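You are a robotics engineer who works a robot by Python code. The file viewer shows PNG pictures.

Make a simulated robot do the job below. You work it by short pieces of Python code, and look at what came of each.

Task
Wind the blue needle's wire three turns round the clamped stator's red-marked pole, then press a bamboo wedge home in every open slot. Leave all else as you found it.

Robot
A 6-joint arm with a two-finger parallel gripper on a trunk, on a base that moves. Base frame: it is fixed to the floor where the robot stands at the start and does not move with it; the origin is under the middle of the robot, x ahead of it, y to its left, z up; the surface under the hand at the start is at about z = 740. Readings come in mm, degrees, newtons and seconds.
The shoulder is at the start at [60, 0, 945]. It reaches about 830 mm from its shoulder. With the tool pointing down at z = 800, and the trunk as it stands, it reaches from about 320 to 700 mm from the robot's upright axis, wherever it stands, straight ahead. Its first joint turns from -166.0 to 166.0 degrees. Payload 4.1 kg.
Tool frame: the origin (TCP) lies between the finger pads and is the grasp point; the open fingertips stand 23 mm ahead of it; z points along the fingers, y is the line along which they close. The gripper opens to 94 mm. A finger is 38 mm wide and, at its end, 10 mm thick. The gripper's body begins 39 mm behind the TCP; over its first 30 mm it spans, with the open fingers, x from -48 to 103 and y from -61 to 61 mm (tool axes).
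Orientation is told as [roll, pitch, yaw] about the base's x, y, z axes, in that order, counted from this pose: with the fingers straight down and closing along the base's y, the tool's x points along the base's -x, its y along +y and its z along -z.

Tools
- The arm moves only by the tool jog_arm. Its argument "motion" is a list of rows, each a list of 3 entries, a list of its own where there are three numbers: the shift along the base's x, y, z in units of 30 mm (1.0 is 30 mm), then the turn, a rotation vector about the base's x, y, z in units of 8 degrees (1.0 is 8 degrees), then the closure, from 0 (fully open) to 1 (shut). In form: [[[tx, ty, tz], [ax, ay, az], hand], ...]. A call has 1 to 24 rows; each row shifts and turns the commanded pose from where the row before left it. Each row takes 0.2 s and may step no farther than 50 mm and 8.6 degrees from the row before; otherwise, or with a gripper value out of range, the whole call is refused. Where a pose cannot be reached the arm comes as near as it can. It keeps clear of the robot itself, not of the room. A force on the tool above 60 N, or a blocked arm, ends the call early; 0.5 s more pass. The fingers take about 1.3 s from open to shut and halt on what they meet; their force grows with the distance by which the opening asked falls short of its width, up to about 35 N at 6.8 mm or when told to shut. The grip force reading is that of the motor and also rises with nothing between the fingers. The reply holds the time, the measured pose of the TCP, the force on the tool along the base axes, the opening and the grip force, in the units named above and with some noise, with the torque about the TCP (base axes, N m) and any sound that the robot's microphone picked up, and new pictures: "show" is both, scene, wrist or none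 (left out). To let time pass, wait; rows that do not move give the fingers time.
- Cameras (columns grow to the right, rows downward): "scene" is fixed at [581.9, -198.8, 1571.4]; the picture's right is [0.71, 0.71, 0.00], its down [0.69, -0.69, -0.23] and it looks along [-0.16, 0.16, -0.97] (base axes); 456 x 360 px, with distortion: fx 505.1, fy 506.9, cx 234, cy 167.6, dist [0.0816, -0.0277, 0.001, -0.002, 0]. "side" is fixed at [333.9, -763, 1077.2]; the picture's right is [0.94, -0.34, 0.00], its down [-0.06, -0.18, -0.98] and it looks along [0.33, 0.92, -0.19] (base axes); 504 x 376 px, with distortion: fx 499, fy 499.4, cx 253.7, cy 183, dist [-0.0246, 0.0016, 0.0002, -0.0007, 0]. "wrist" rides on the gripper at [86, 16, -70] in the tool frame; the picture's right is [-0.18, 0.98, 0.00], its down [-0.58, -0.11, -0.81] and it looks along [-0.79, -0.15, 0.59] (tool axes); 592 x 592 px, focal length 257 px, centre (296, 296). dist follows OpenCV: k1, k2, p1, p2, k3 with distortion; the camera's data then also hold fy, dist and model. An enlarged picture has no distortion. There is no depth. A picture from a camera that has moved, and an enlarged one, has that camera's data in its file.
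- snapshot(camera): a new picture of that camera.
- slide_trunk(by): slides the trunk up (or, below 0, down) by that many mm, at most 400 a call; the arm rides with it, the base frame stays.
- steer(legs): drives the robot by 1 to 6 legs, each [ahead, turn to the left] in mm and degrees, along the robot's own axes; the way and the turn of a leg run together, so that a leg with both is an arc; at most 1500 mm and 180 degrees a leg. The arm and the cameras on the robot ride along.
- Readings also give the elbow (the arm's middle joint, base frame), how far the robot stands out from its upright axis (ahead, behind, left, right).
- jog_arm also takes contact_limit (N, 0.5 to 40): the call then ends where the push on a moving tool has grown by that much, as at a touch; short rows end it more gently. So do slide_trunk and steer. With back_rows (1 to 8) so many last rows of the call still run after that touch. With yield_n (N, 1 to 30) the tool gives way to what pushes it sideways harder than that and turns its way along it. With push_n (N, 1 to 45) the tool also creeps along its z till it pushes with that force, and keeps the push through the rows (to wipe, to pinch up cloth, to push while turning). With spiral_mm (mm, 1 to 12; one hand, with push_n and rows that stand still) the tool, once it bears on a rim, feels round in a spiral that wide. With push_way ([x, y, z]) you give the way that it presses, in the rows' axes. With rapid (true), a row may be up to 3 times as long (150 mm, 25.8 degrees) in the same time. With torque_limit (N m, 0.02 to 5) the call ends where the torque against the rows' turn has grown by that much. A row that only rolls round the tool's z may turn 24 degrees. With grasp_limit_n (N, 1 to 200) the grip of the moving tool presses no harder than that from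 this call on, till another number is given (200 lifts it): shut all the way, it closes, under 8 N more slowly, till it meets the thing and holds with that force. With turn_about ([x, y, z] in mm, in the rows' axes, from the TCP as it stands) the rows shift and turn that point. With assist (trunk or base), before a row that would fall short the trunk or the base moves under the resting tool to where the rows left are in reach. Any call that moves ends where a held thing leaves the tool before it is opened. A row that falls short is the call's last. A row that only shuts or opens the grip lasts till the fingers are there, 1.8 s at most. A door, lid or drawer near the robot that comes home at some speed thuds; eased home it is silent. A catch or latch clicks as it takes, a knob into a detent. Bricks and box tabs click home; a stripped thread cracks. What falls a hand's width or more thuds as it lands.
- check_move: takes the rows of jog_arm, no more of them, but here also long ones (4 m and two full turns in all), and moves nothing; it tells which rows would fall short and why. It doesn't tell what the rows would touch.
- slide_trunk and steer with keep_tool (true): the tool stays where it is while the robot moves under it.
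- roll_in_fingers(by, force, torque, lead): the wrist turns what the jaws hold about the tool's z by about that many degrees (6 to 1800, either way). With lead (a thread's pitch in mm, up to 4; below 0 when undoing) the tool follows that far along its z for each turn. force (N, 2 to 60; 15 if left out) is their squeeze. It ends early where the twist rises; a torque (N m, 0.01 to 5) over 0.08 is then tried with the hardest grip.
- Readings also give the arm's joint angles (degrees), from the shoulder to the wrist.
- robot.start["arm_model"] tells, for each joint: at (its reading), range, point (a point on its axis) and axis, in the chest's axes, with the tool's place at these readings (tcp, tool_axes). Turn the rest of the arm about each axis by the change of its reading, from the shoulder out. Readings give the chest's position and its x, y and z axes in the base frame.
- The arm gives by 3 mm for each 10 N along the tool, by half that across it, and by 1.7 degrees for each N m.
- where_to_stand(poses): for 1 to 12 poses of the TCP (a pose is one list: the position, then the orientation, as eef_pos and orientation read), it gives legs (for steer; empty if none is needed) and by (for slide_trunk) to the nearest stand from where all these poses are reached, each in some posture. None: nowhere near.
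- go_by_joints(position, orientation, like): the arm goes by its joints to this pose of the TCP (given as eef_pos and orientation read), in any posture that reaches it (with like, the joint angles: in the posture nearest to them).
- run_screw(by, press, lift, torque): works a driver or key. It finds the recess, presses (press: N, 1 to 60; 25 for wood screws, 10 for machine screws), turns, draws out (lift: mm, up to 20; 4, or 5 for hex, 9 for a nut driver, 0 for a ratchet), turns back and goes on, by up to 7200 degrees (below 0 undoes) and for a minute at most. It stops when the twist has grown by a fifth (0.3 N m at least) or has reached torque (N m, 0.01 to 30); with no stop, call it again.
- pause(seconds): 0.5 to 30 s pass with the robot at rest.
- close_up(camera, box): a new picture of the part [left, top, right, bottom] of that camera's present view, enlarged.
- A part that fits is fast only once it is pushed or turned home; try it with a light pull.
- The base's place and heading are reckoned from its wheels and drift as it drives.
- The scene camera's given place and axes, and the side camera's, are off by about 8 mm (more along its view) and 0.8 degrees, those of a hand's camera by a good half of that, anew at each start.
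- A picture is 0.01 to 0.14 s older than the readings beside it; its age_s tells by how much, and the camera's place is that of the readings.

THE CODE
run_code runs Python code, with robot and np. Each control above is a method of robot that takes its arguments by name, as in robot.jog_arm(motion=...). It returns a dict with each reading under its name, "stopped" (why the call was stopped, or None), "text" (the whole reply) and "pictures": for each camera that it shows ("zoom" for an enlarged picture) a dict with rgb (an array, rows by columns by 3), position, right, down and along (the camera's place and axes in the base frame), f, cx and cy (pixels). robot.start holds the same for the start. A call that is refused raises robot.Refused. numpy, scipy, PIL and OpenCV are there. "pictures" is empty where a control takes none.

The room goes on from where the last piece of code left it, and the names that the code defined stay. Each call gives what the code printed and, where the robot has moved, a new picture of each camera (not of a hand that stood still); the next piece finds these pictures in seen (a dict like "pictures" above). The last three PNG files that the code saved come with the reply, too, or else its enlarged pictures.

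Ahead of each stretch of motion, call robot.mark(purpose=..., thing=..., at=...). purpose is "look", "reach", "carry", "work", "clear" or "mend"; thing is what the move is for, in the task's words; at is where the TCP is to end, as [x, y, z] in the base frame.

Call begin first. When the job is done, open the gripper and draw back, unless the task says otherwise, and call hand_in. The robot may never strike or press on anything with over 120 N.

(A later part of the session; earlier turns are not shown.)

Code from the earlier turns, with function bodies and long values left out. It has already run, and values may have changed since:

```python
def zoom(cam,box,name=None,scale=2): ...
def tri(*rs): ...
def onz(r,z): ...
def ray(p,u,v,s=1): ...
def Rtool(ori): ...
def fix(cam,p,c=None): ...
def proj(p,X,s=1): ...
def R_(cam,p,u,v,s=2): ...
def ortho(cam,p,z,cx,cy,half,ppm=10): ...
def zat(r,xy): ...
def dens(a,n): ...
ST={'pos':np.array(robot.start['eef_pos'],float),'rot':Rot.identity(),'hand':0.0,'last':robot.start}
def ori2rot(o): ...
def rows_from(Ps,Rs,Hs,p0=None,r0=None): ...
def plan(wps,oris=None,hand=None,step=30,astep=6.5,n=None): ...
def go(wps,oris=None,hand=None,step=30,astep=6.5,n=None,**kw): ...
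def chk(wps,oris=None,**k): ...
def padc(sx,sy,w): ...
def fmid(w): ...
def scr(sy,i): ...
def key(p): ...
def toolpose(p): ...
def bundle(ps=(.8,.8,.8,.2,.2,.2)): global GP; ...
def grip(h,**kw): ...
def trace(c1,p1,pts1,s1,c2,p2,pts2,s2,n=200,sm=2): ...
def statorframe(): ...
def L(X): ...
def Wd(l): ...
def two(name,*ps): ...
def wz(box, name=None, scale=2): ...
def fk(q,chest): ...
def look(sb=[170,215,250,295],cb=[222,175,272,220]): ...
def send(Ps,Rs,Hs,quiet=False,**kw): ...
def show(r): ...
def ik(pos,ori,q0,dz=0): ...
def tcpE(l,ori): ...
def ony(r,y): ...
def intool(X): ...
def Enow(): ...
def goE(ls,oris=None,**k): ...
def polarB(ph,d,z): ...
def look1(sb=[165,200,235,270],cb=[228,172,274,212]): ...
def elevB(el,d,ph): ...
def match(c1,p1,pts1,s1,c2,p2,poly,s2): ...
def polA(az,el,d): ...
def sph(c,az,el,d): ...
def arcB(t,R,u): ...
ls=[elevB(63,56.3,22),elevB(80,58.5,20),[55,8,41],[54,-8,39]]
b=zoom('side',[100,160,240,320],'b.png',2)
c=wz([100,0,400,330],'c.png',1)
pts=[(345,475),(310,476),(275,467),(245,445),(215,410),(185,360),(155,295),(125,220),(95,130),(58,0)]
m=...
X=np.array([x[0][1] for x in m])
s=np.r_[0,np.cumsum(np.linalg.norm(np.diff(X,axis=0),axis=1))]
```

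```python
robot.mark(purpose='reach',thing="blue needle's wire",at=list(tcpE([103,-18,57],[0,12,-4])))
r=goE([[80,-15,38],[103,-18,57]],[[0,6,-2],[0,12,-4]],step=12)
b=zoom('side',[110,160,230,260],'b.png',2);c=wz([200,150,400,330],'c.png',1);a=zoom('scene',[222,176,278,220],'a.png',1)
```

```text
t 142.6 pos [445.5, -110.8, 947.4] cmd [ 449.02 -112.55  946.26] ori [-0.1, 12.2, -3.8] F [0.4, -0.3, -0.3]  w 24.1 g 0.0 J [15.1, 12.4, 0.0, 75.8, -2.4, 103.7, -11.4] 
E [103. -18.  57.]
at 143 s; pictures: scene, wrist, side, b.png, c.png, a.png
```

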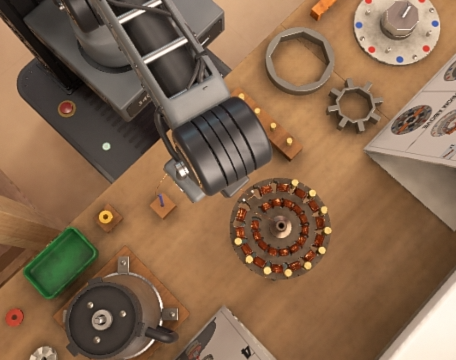

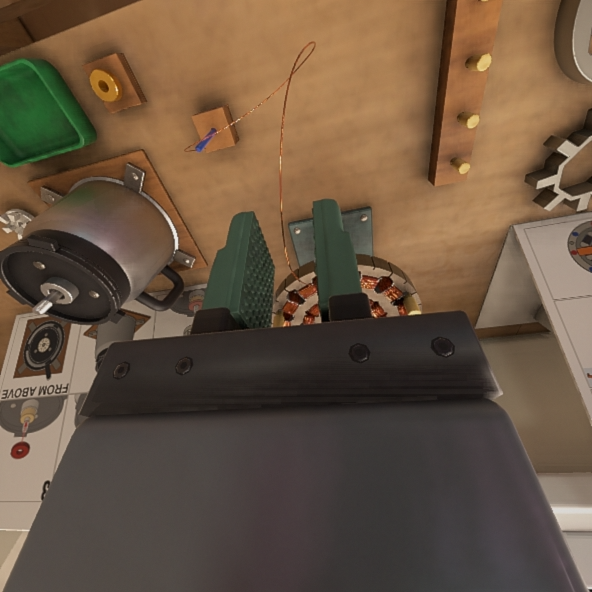

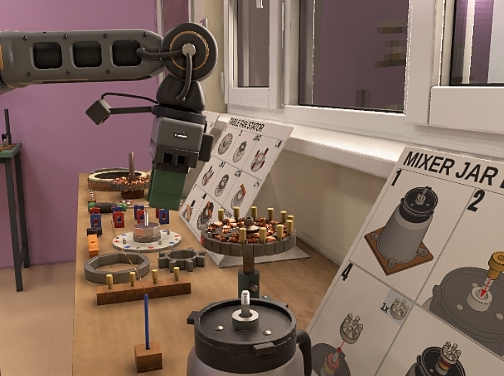

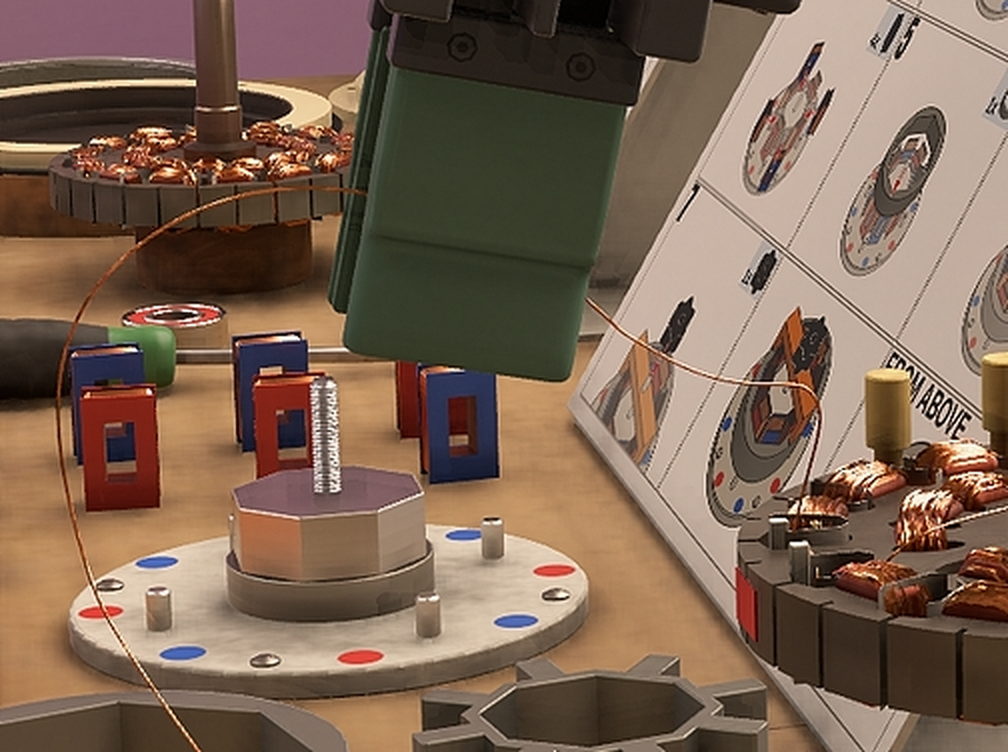

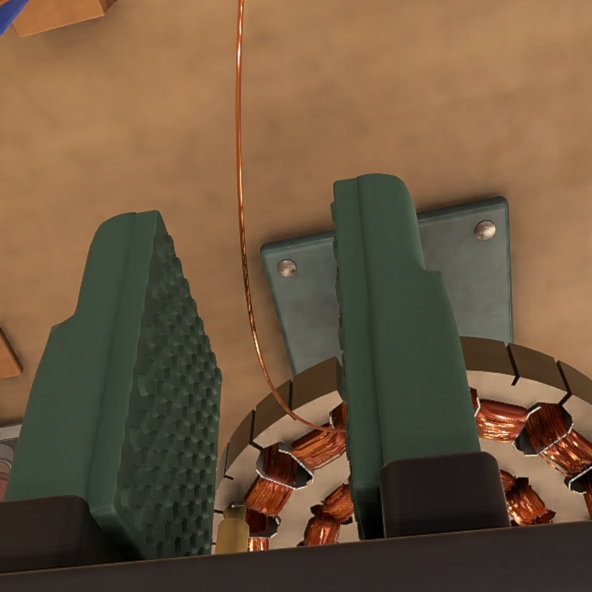

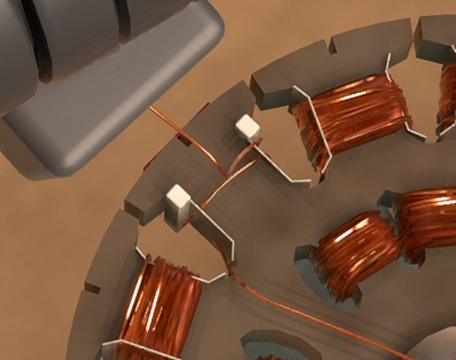

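```python
r=grip(1.0)
ET=np.array([-19.,0,13])
TB=np.array([55,8,0.])
def arcT(t,R,u): return [u,TB[1]-R*np.sin(np.radians(t)),TB[2]+R*np.cos(np.radians(t))]
robot.mark(purpose='work',thing="blue needle's wire",at=list(tcpE(arcT(88,99,52),[0,0,0])))
r=goE([[80,-30,67],arcT(38,86,53)],[[0,6,0],[0,0,0]],step=10,astep=3,contact_limit=5)
if not r['stopped']: r=goE([arcT(42,106,52)],step=2.5,contact_limit=4.5)
print(np.linalg.norm(Enow()-TB),robot.pause(seconds=0.5)['mean force'])
a=zoom('scene',[228,180,274,218]);c=wz([290,150,430,290]);two('a.png',a,c)
```

```text
t 143.5 pos [445.8, -111.0, 947.2] cmd [ 449.02 -112.55  946.26] ori [0.3, 12.4, -4.0] F [-0.2, -0.2, -0.5] [0.12, -0.12, -0.06] w 0.0 g 28.0 J [15.2, 12.7, 0.0, 75.4, -2.2, 104.1, -11.6] 
t 146.2 pos [493.2, -141.1, 954.4] cmd [ 495.58 -141.51  954.34] ori [0.2, 0.3, 0.0] F [0.0, -0.8, 0.2]  w 0.0 g 28.1 J [17.9, 16.7, 0.0, 68.1, 0.0, 95.6, -17.8] 
E [ 53.   -44.95  67.77]
t 148.3 pos [494.5, -149.5, 959.2] cmd [ 495.88 -149.45  959.2 ] ori [0.1, 0.4, 0.0] F [0.3, 2.4, -2.9]  w 0.0 g 27.6 J [19.0, 17.8, 0.0, 65.7, 0.0, 96.9, -19.0] stopped in row 8: the force on the tool changed by as much as was asked; the commanded pos
E [ 52.56 -52.88  72.63]
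94.80186270581711 [-0.38, 2.0, -2.49]
at 149 s; pictures: scene, wrist, side, a.png
```

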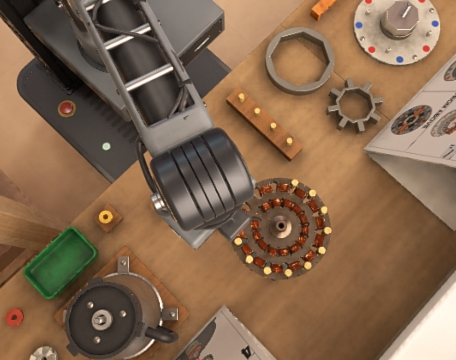

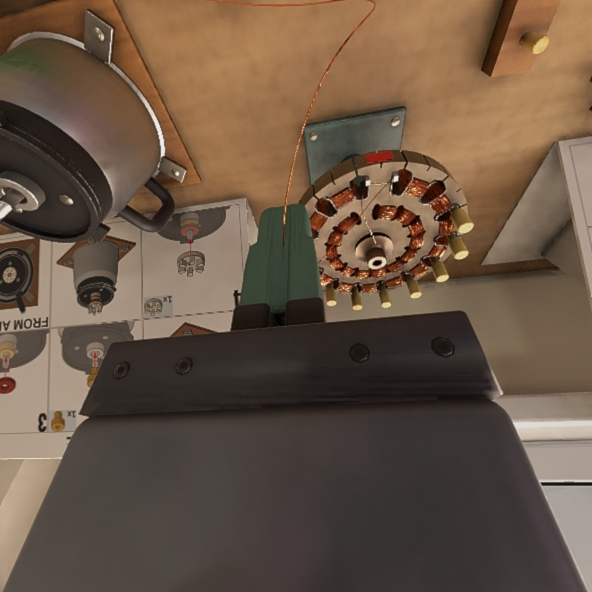

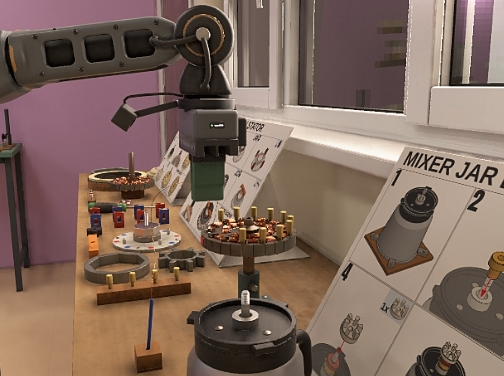

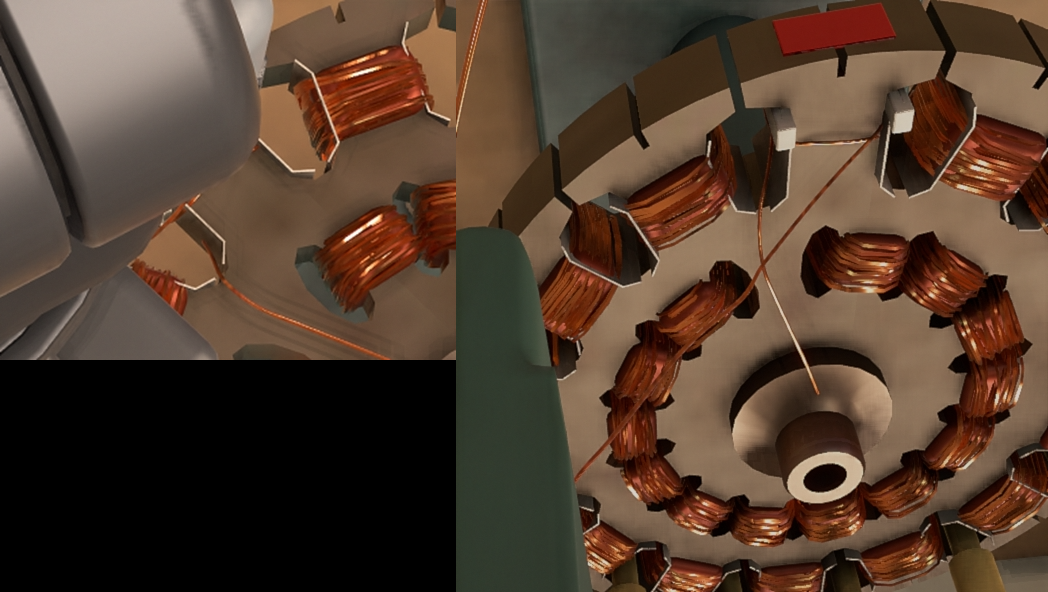

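```python
r=goE([arcT(64,95.5,51.5),arcT(86,96,51.5),[58,-87.5,-10],polA(-76,-13,80)],[0,0,0,0],step=9,contact_limit=8)
print(robot.pause(seconds=0.5)['mean force'])
a=zoom('scene',[228,186,262,214],'a.png')
```

```text
t 153.8 pos [466.1, -182.2, 872.2] cmd [ 469.5  -181.73  871.57] ori [0.1, 0.2, 0.0] F [0.8, 1.8, -0.5]  w 0.0 g 28.0 J [24.1, 13.7, 0.0, 85.9, 0.0, 80.6, -24.0] 
E [ 78.36 -85.63 -15.  ]
[0.34, 1.5, 0.33]
at 154 s; pictures: scene, wrist, side, a.png
```

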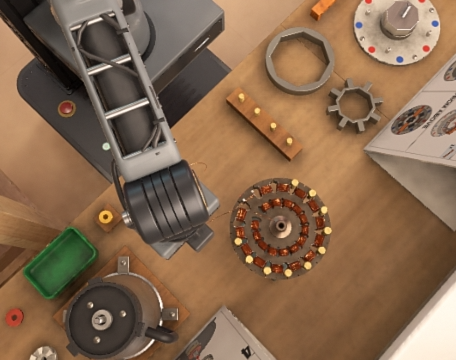

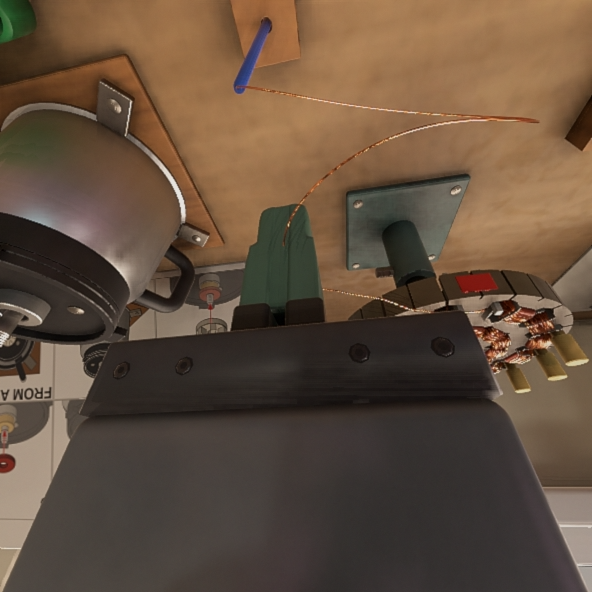

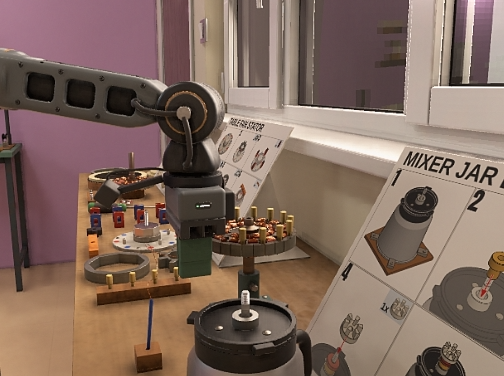

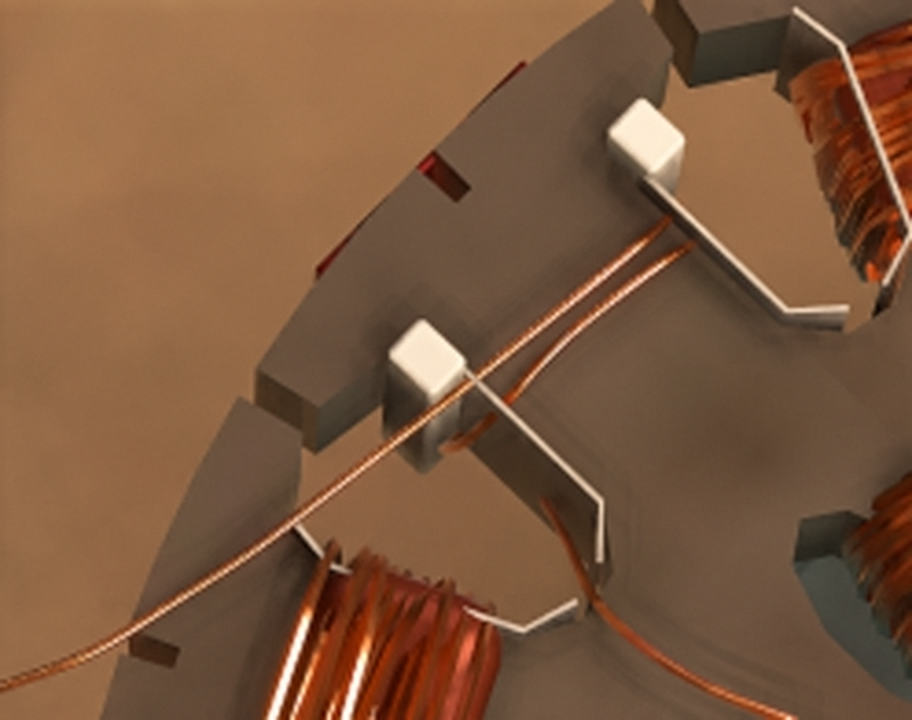

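```python
robot.mark(purpose='work',thing="blue needle's wire",at=list(tcpE(polA(-21,-26,80.3),[0,-12,-8])))
r=goE([polA(-68,-13,81.5),polA(-54,-13,81.5),polA(-38,-16,80.7),polA(-22,-26,80.3)],[[0,0,0],[0,0,0],[0,-4,-3],[0,-12,-8]],step=7,astep=3,contact_limit=8)
a,b=look1(sb=[130,200,250,320],cb=[224,184,264,216])
```

```text
t 158.1 pos [418.9, -129.2, 850.8] cmd [ 420.23 -129.33  850.14] ori [-0.2, -11.6, -8.0] F [3.6, 1.2, 1.4]  w 0.0 g 28.0 J [21.0, -4.1, 0.0, 111.3, 2.8, 61.4, -14.2] 
E [126.42 -37.04 -32.2 ]
at 158 s; pictures: scene, wrist, side, a.png
```

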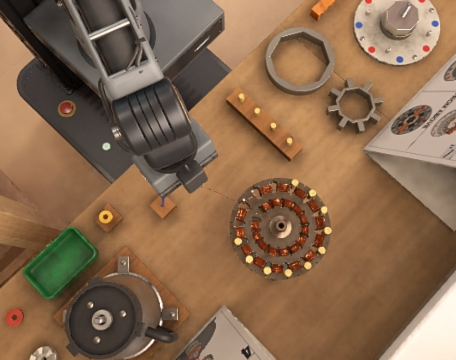

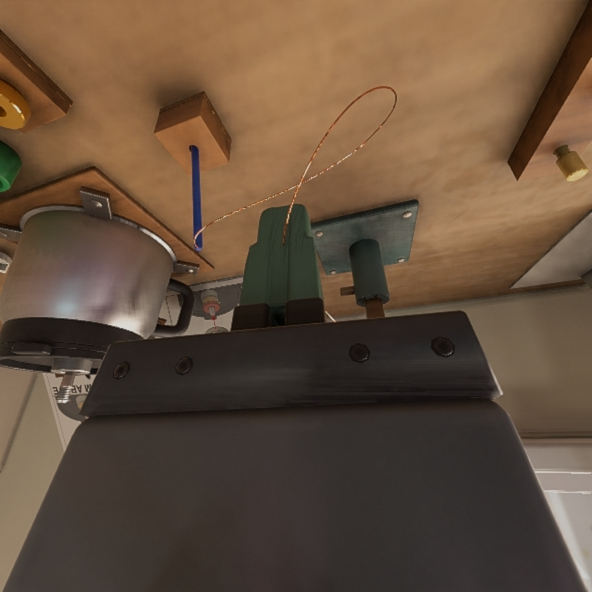

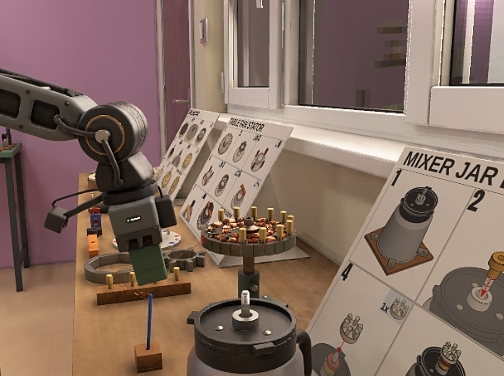

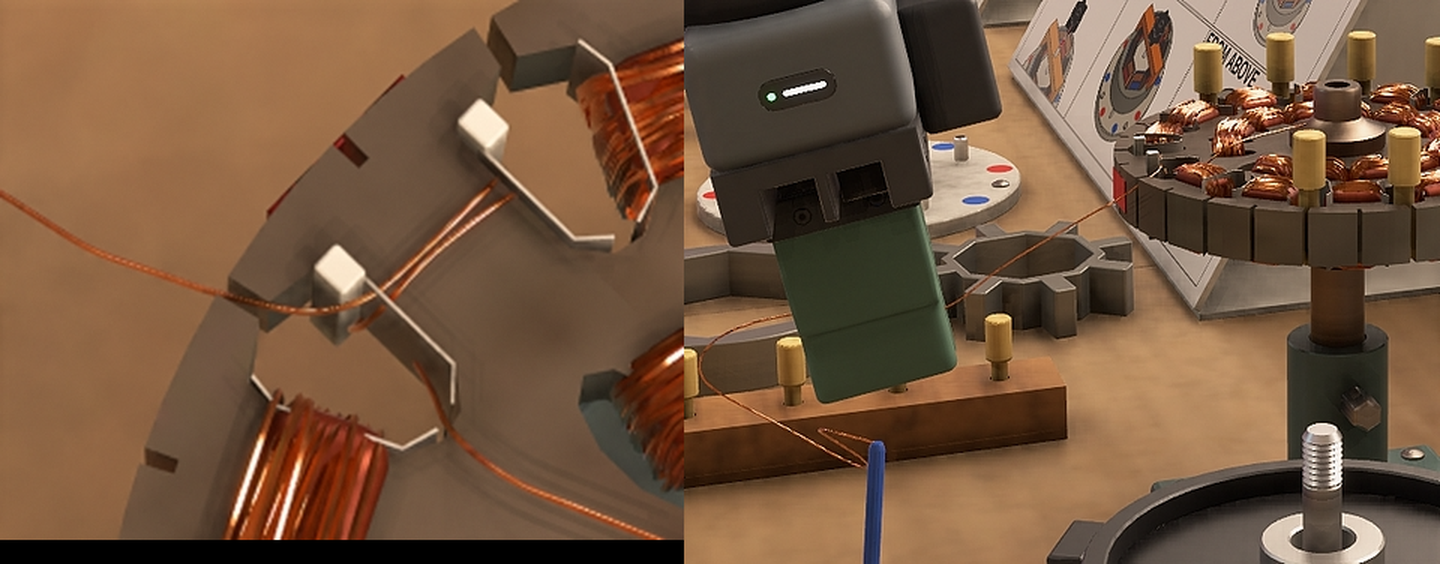

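```python
robot.mark(purpose='work',thing="blue needle's wire",at=list(tcpE([52,-11,-80],[0,-44,-3])))
r=goE([polA(-21,-44,81),polA(-22,-62,82.3),polA(-25,-78,83.3),[62,-12.5,-80.5],[52,-11,-80]],[[0,-20,-9],[0,-30,-8],[0,-38,-7],[0,-43,-5],[0,-44,-3]],step=7,astep=3,contact_limit=7)
a,b=look1(sb=[110,215,275,360],cb=[224,184,264,216])
```

```text
t 162.9 pos [492.4, -107.0, 789.8] cmd [ 493.52 -106.39  789.72] ori [0.0, -43.7, -3.1] F [0.4, 0.7, -0.9]  w 0.0 g 27.5 J [18.0, -0.6, 0.0, 126.8, 43.3, 15.1, -53.2] 
E [ 52. -11. -80.]
at 164 s; pictures: scene, wrist, side, a.png
```

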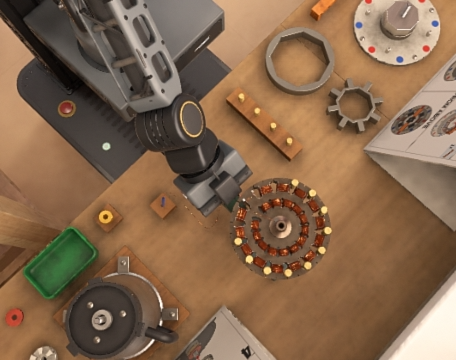

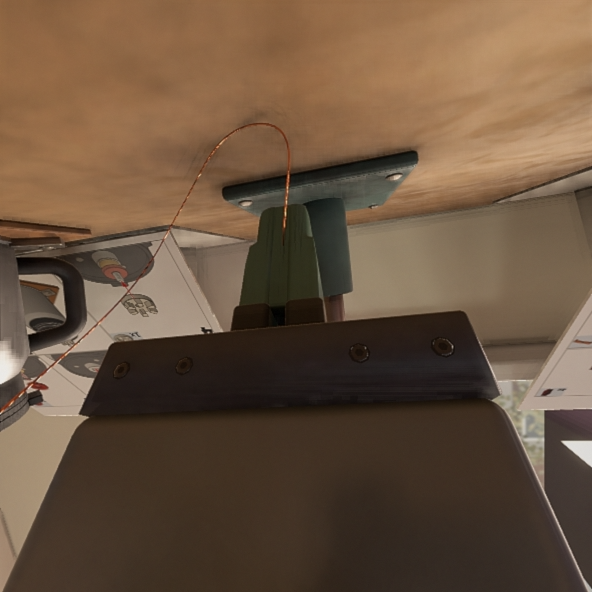

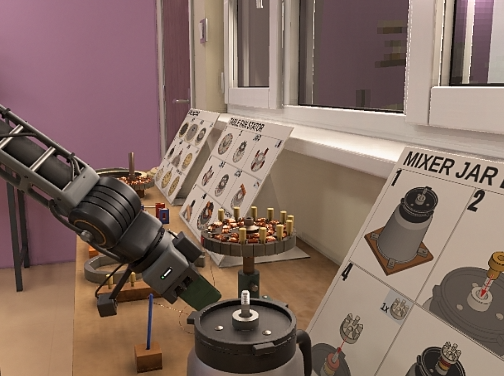

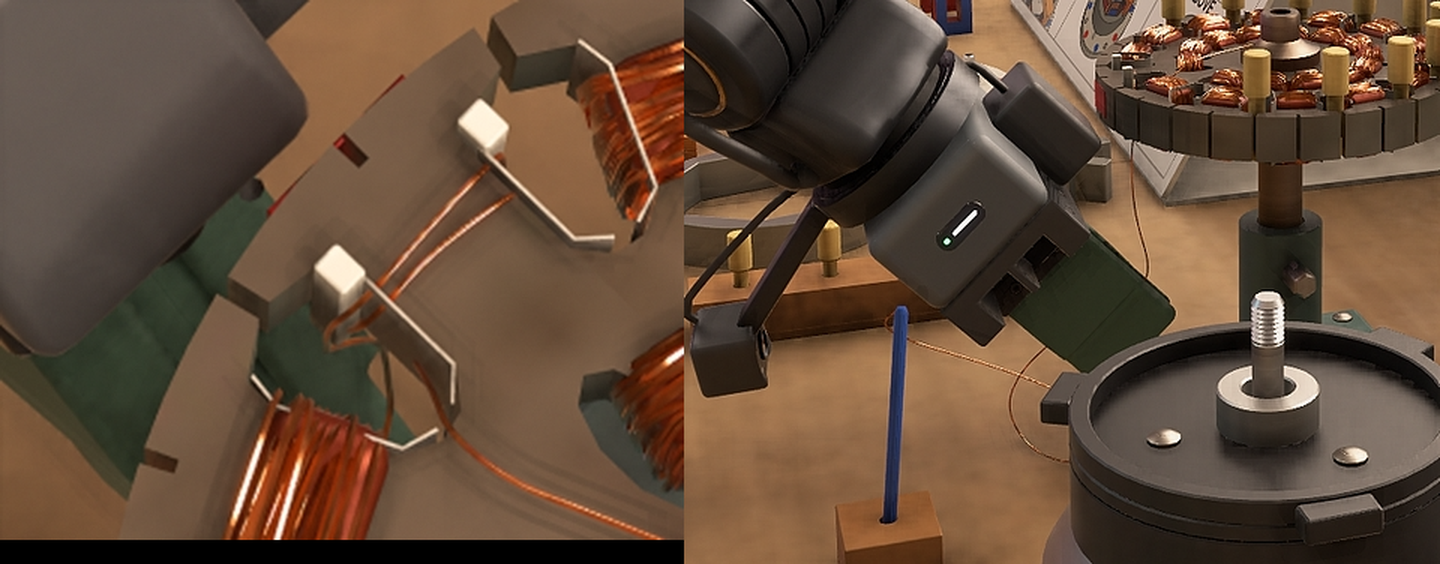

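```python
ls=[arcB(12,64.3,52),arcB(32,65.7,52),arcB(55,67,53.5),arcB(74,68,56)]
robot.mark(purpose='work',thing="blue needle's wire",at=list(tcpE(ls[-1],[0,-42,0])))
r=goE(ls,[[0,-45,-2],[0,-45,0],[0,-44,0],[0,-42,0]],step=8,contact_limit=7)
print(robot.pause(seconds=0.5)['mean force'])
a=zoom('scene',[228,178,278,218]);c=wz([140,250,260,345]);two('a.png',a,c)
```

```text
t 169.1 pos [489.4, -42.8, 831.3] cmd [491.02 -40.12 830.36] ori [0.1, -41.9, -0.6] F [0.6, -5.9, 1.5]  w 0.0 g 27.6 J [7.8, -6.6, 0.0, 124.8, 14.3, 20.8, -18.9] stopped in row 13: the force on the tool changed by as much as was asked; the commanded po
E [ 55.57  56.41 -40.01]
[0.02, -7.14, 1.43]
at 171 s; pictures: scene, wrist, side, a.png
```

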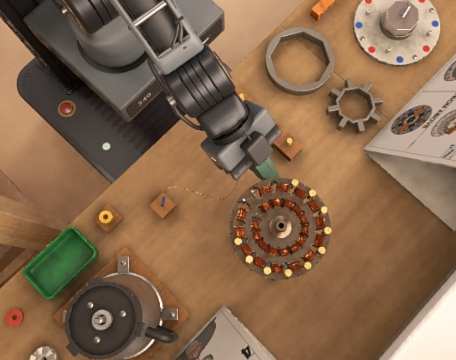

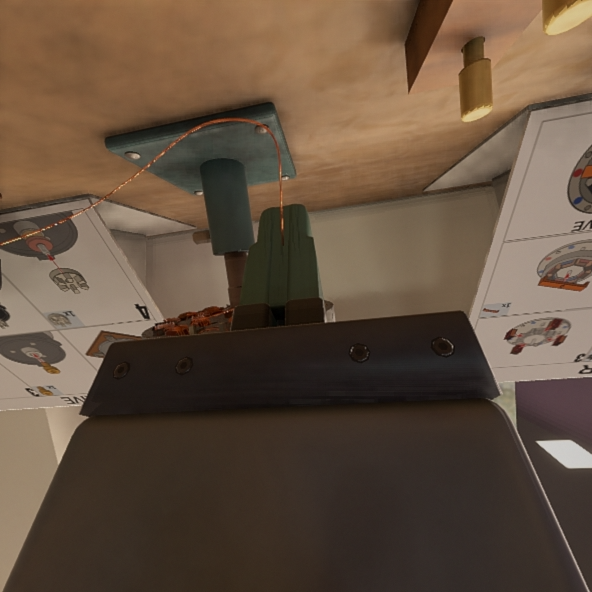

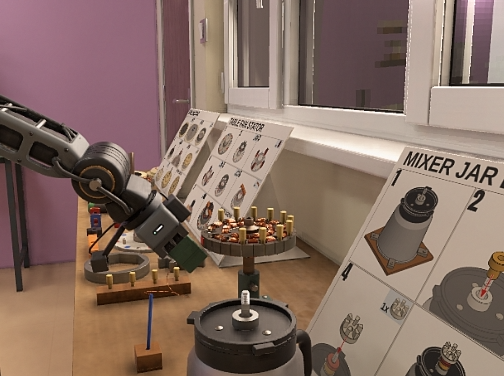

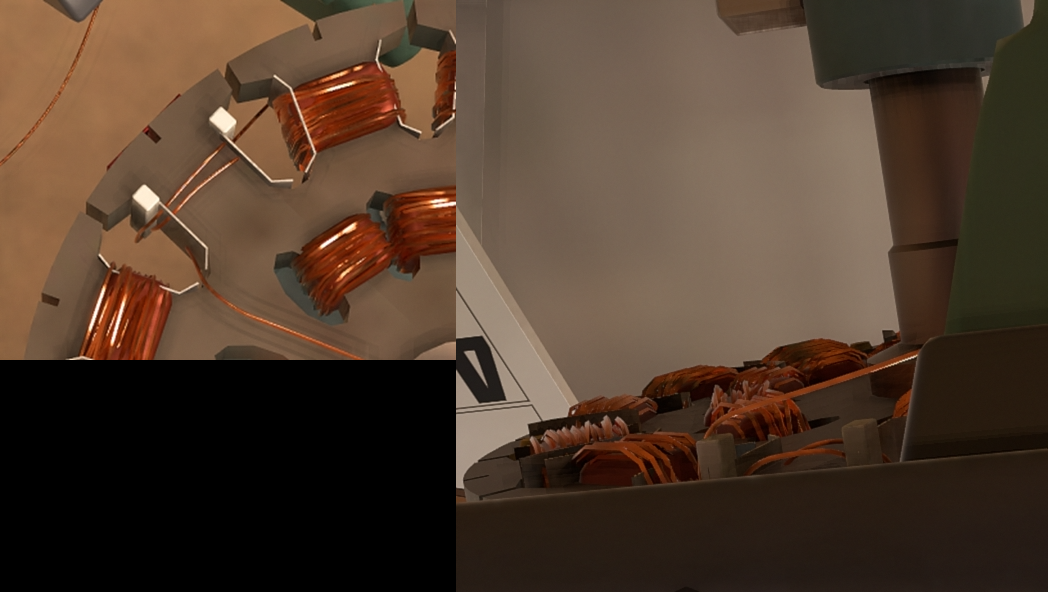

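```python
ls=[[58,58,-26],[62,56.8,-11],polarB(76,46,-7),polarB(62,44,-2)]
robot.mark(purpose='work',thing="blue needle's wire",at=list(tcpE(ls[-1],[0,-24,0])))
r=goE(ls,[-40,-36,-31,-24],step=5,astep=4,contact_limit=9)
a=zoom('scene',[230,178,270,212]);c=wz([140,230,260,345]);two('a.png',a,c)
```

```text
t 174.3 pos [465.6, -48.8, 874.4] cmd [466.45 -47.24 875.72] ori [-0.1, -23.7, -0.1] F [1.2, -2.3, -1.4]  w 0.0 g 28.4 J [8.2, -6.1, 0.0, 111.3, 4.3, 51.3, -10.2] 
E [80.16 48.85 -2.  ]
at 175 s; pictures: scene, wrist, side, a.png
```

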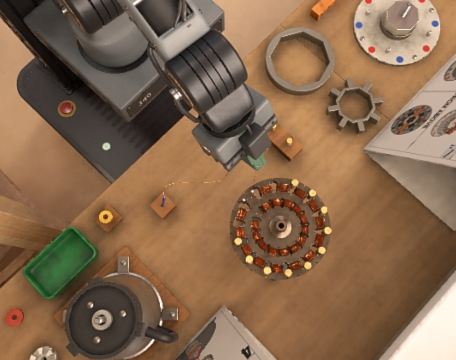

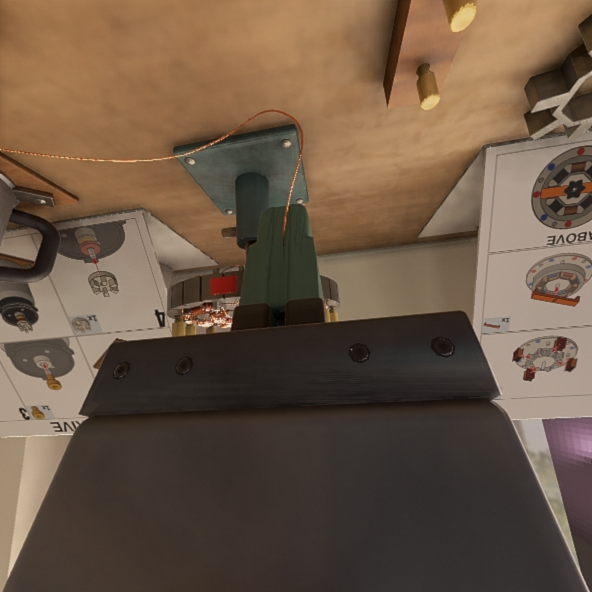

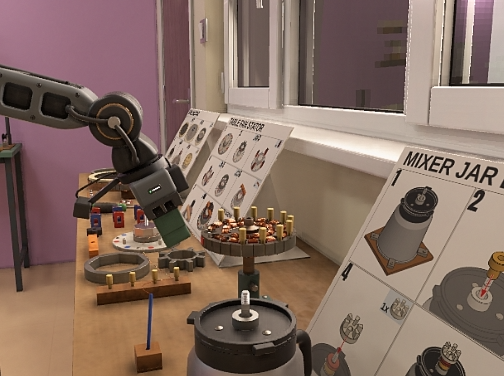

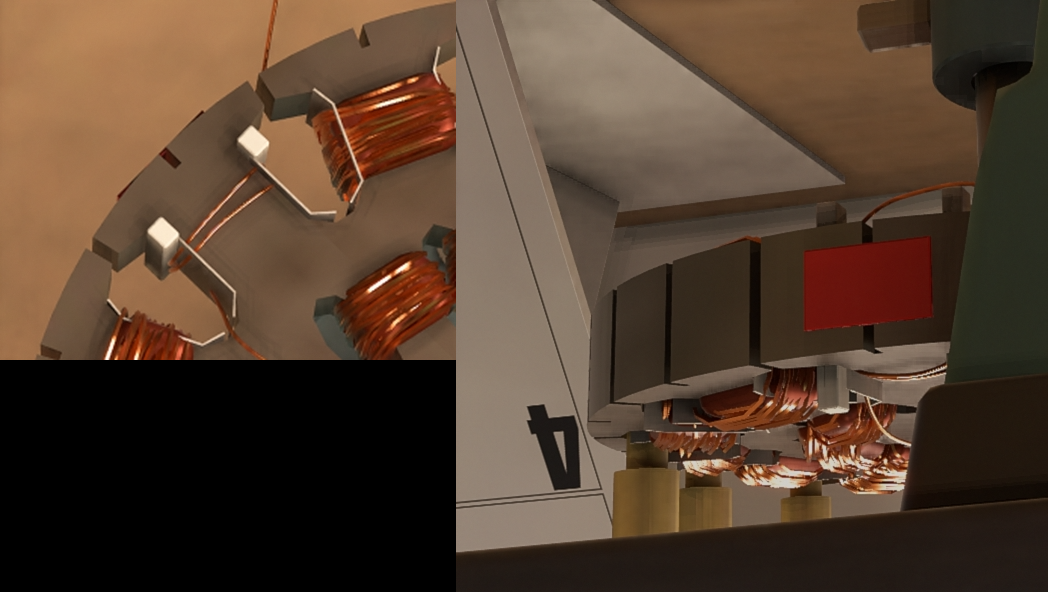

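```python
PB2=np.array([62,10,-22.])
ls=[sph(PB2,50,38,45.3),sph(PB2,36,50,45.3),sph(PB2,28,58,45.7)]
robot.mark(purpose='work',thing="blue needle's wire",at=list(tcpE([44,8,22],[0,0,0])))
r=goE(ls,[-15,-8,-3],step=4,astep=3,contact_limit=7)
a,b=look1(sb=[175,200,245,270],cb=[228,176,272,214]);c=wz([180,190,400,330],'c.png',1)
```

```text
t 178.6 pos [463.7, -74.4, 901.4] cmd [465.73 -74.66 902.31] ori [0.1, -2.6, -0.1] F [-0.7, -0.2, 0.9]  w 0.0 g 27.4 J [10.7, 5.2, 0.0, 91.7, 0.5, 80.6, -10.7] 
E [83.38 21.37 16.76]
at 179 s; pictures: scene, wrist, side, a.png, c.png
```

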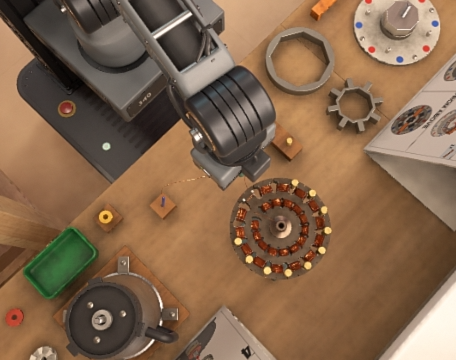

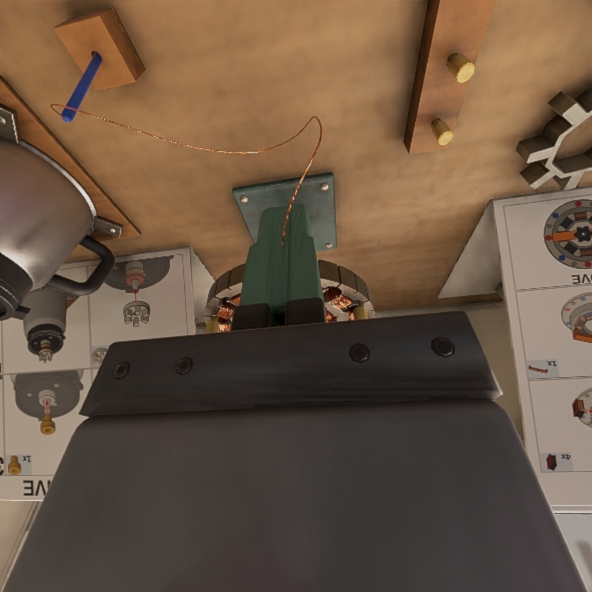

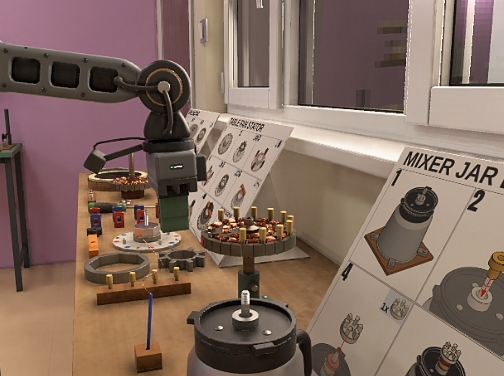

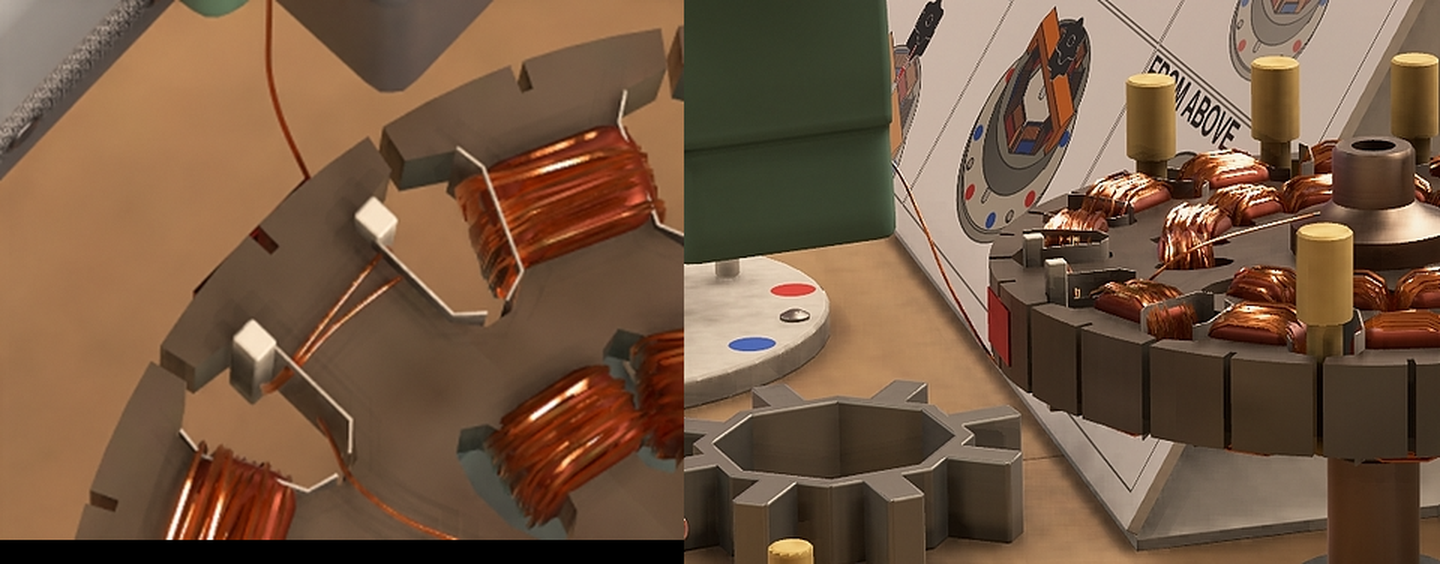

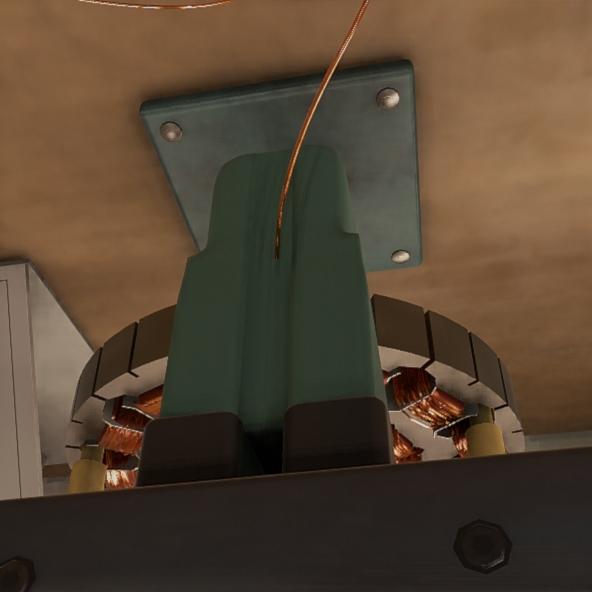

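```python
robot.mark(purpose='mend',thing="blue needle's wire",at=list(tcpE([55,58,-28],[0,-40,0])))
BA2=np.array([57.5,-8,-20.])
ls=[sph(BA2,45,8,60),sph(BA2,62,-20,62),sph(BA2,85,-24,65),sph(BA2,93,-12,66.5)]
r=goE(ls,[-14,-30,-40,-40],step=8,astep=5,contact_limit=9)
print(robot.pause(seconds=0.5)['mean force'])
c=wz([150,270,250,335],'c.png',1)
```

```text
t 183.9 pos [491.8, -40.2, 837.1] cmd [492.39 -39.6  837.49] ori [0.2, -39.7, 0.0] F [-0.1, -0.4, 0.2]  w 0.0 g 27.7 J [7.3, -6.3, 0.0, 122.5, 11.7, 24.8, -16.3] 
E [ 54.1   56.96 -33.83]
[-0.51, -0.46, -0.15]
at 185 s; pictures: scene, wrist, side, c.png
```

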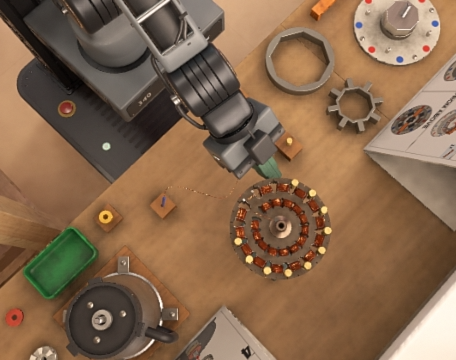

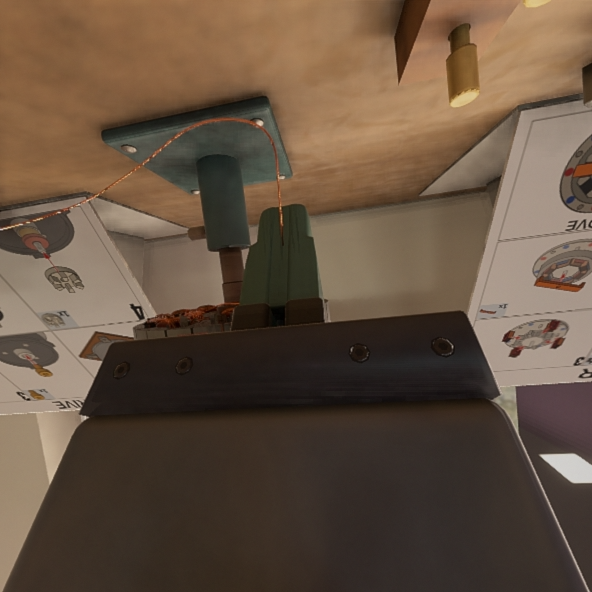

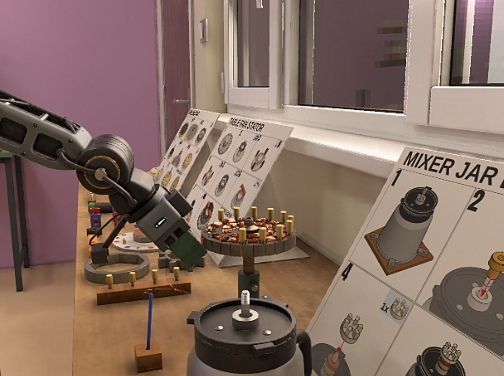

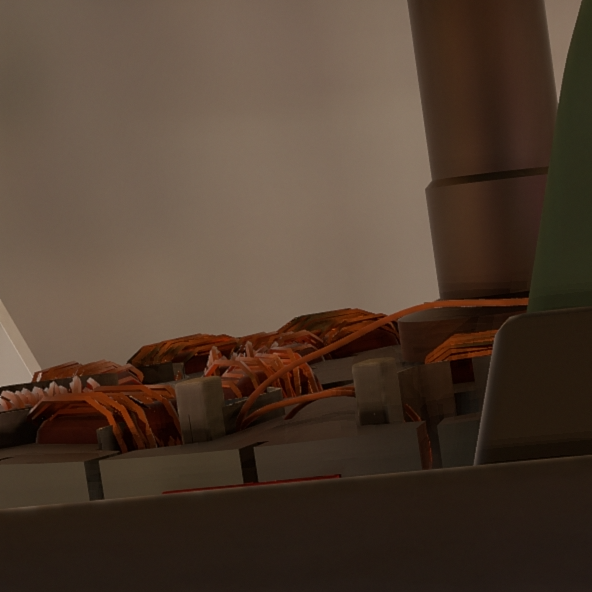

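```python
print(ST, Enow())
wz([120,200,300,380],'w.png',5)
```

```text
{'pos': array([492.39, -39.6 , 837.49]), 'rot': Rotation.from_matrix(array([[ 0.77, -0.  , -0.64],
                            [ 0.  ,  1.  , -0.  ],
                            [ 0.64,  0.  ,  0.77]])), 'hand': 1.0, 'last': {'stopped': None, 'text': "clock: 183.9\neef_pos: [491.8, -40.2, 837.1]\norientation: [0.2, -39.7, 0.0]\nforce: [-0.1, -0.4, 0.2]\nmoment: [0.0, 0.0, -0.03]\nwidth: 0.0\ngrip_force: 27.7\njoint angles: [7.3, -6.3, 0.0, 122.5, 11.7, 24.8, -16.3]\nelbow: [63.2, -0.8, 1090.4]\njoints allow a turn about the tool's z of: [190.0, -150.0]\ntrunk travel left (down, up): [-205.0, 385.0]\nrobot x, y, heading: [-1.6, -0.8, 0.1]\nstands out: [520.0, 255.0, 268.0, 268.0]\nchest position: [-0.3, 0.1, 775.9]\nchest axes: [[1.0, 0.0, 0.0], [0.0, 1.0, 0.0], [0.0, 0.0, 1.0]]", 'clock': 183.9, 'eef_pos': [491.8, -40.2, 837.1], 'orientation': [0.2, -39.7, 0.0], 'force': [-0.1, -0.4, 0.2], 'moment': [0.0, 0.0, -0.03], 'width': 0.0, 'grip_force': 27.7, 'joint angles': [7.3, -6.3, 0.0, 122.5, 11.7, 24.8, -16.3], 'elbow': [63.2, -0.8, 1090.4], "joints allow a turn about the tool's z of": [190.0, -150.0], 'trunk travel left (down, up)': [-205.0, 385.0], 'robot x, y, heading': [-1.6, -0.8, 0.1], 'stands out': [520.0, 255.0, 268.0, 268.0], 'chest position': [-0.3, 0.1, 775.9], 'chest axes': [[1.0, 0.0, 0.0], [0.0, 1.0, 0.0], [0.0, 0.0, 1.0]], 'pictures': {}}} [ 54.1   56.96 -33.83]
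at 188 s; pictures: none, as the robot has not moved
```

```python
p=wz([0,0,592,592],'w0.png',1)
p=wz([120,220,280,380],'w.png',2)
a,b=look1()
```

```text
at 193 s; pictures: w0.png, w.png, a.png
```

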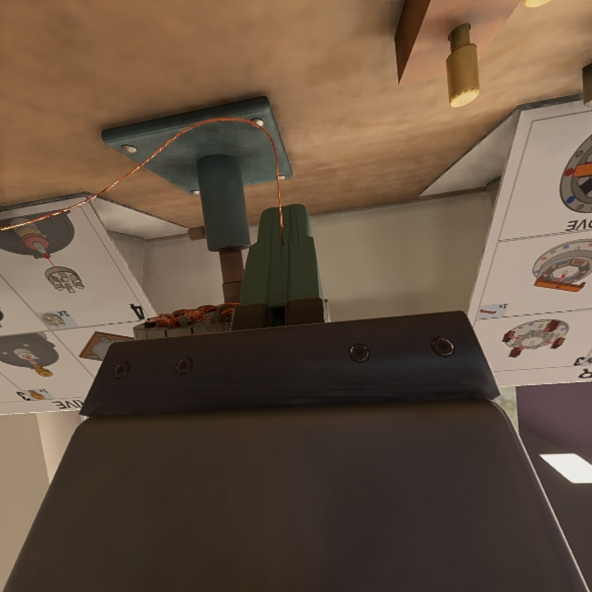

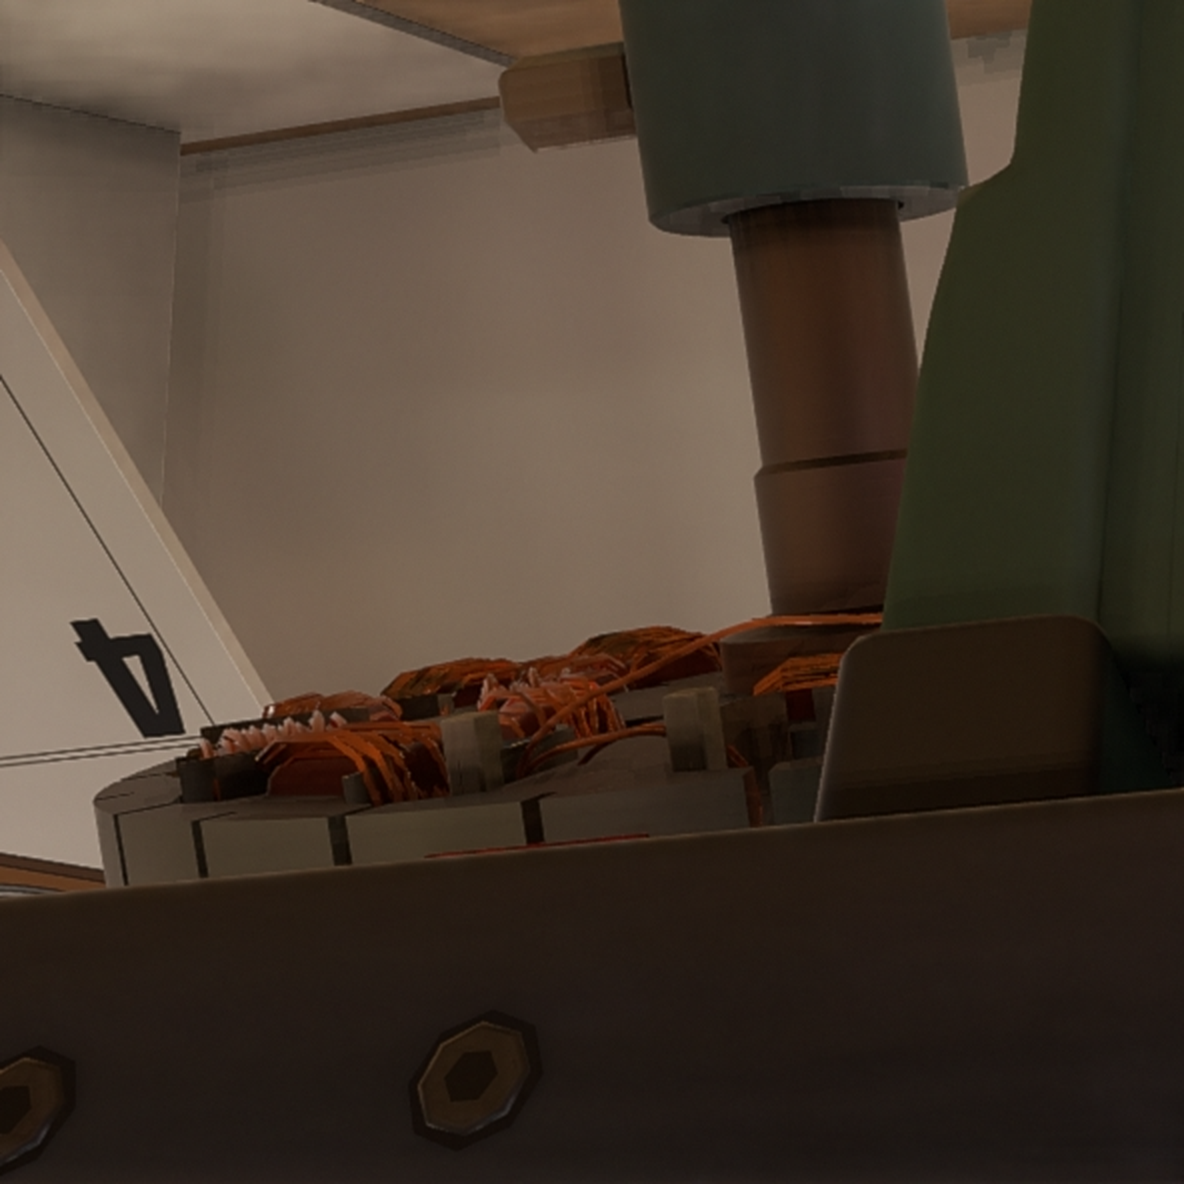

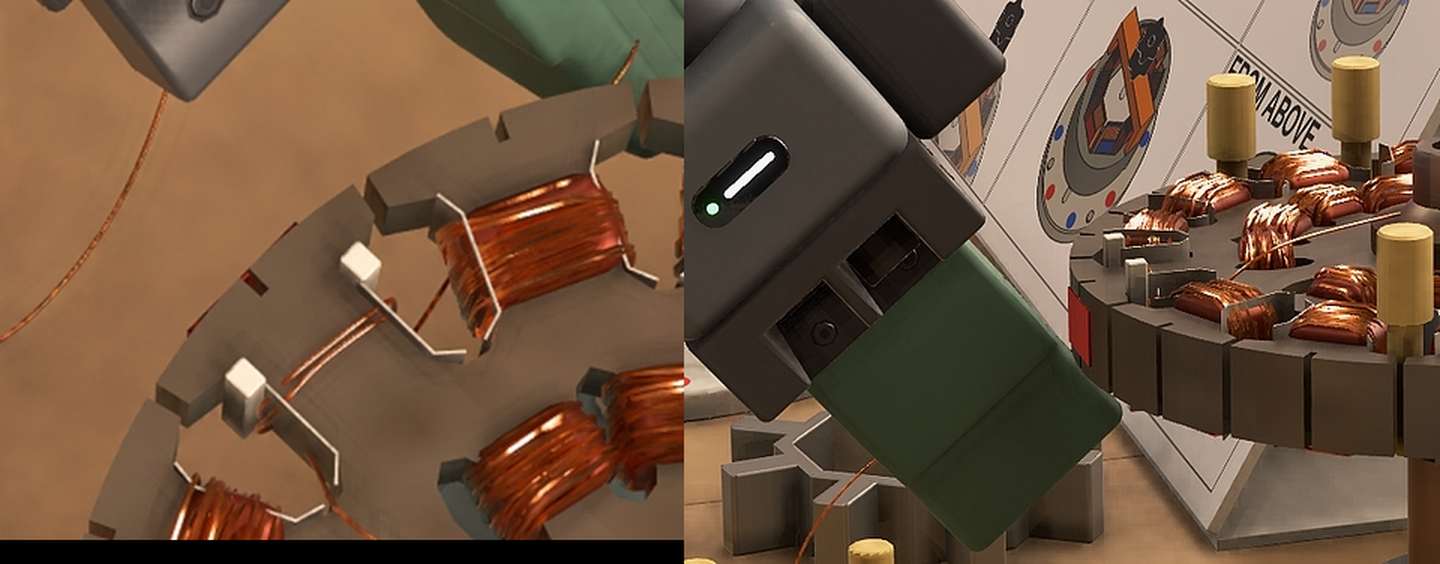

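```python
robot.mark(purpose='work',thing='wire round the red-marked pole',at=list(map(float,tcpE([60,61.5,-13],[0,-38,0]))))
r=goE([[56,59.5,-25],[60,61.5,-13]],[-40,-38],step=4,contact_limit=7)
print(robot.pause(seconds=0.5)['mean force'])
p=wz([120,220,280,380],'w.png',2)
a,b=look1()
```

```text
t 195.4 pos [484.9, -38.4, 857.1] cmd [486.5  -34.95 859.12] ori [-0.2, -37.5, -0.1] F [-0.2, -4.8, -2.8]  w 0.0 g 27.4 J [6.5, -7.8, 0.0, 119.5, 7.4, 31.2, -11.5] 
E [ 60.   61.5 -13. ]
[0.39, -6.06, -2.49]
at 198 s; pictures: scene, wrist, side, w.png, a.png
```

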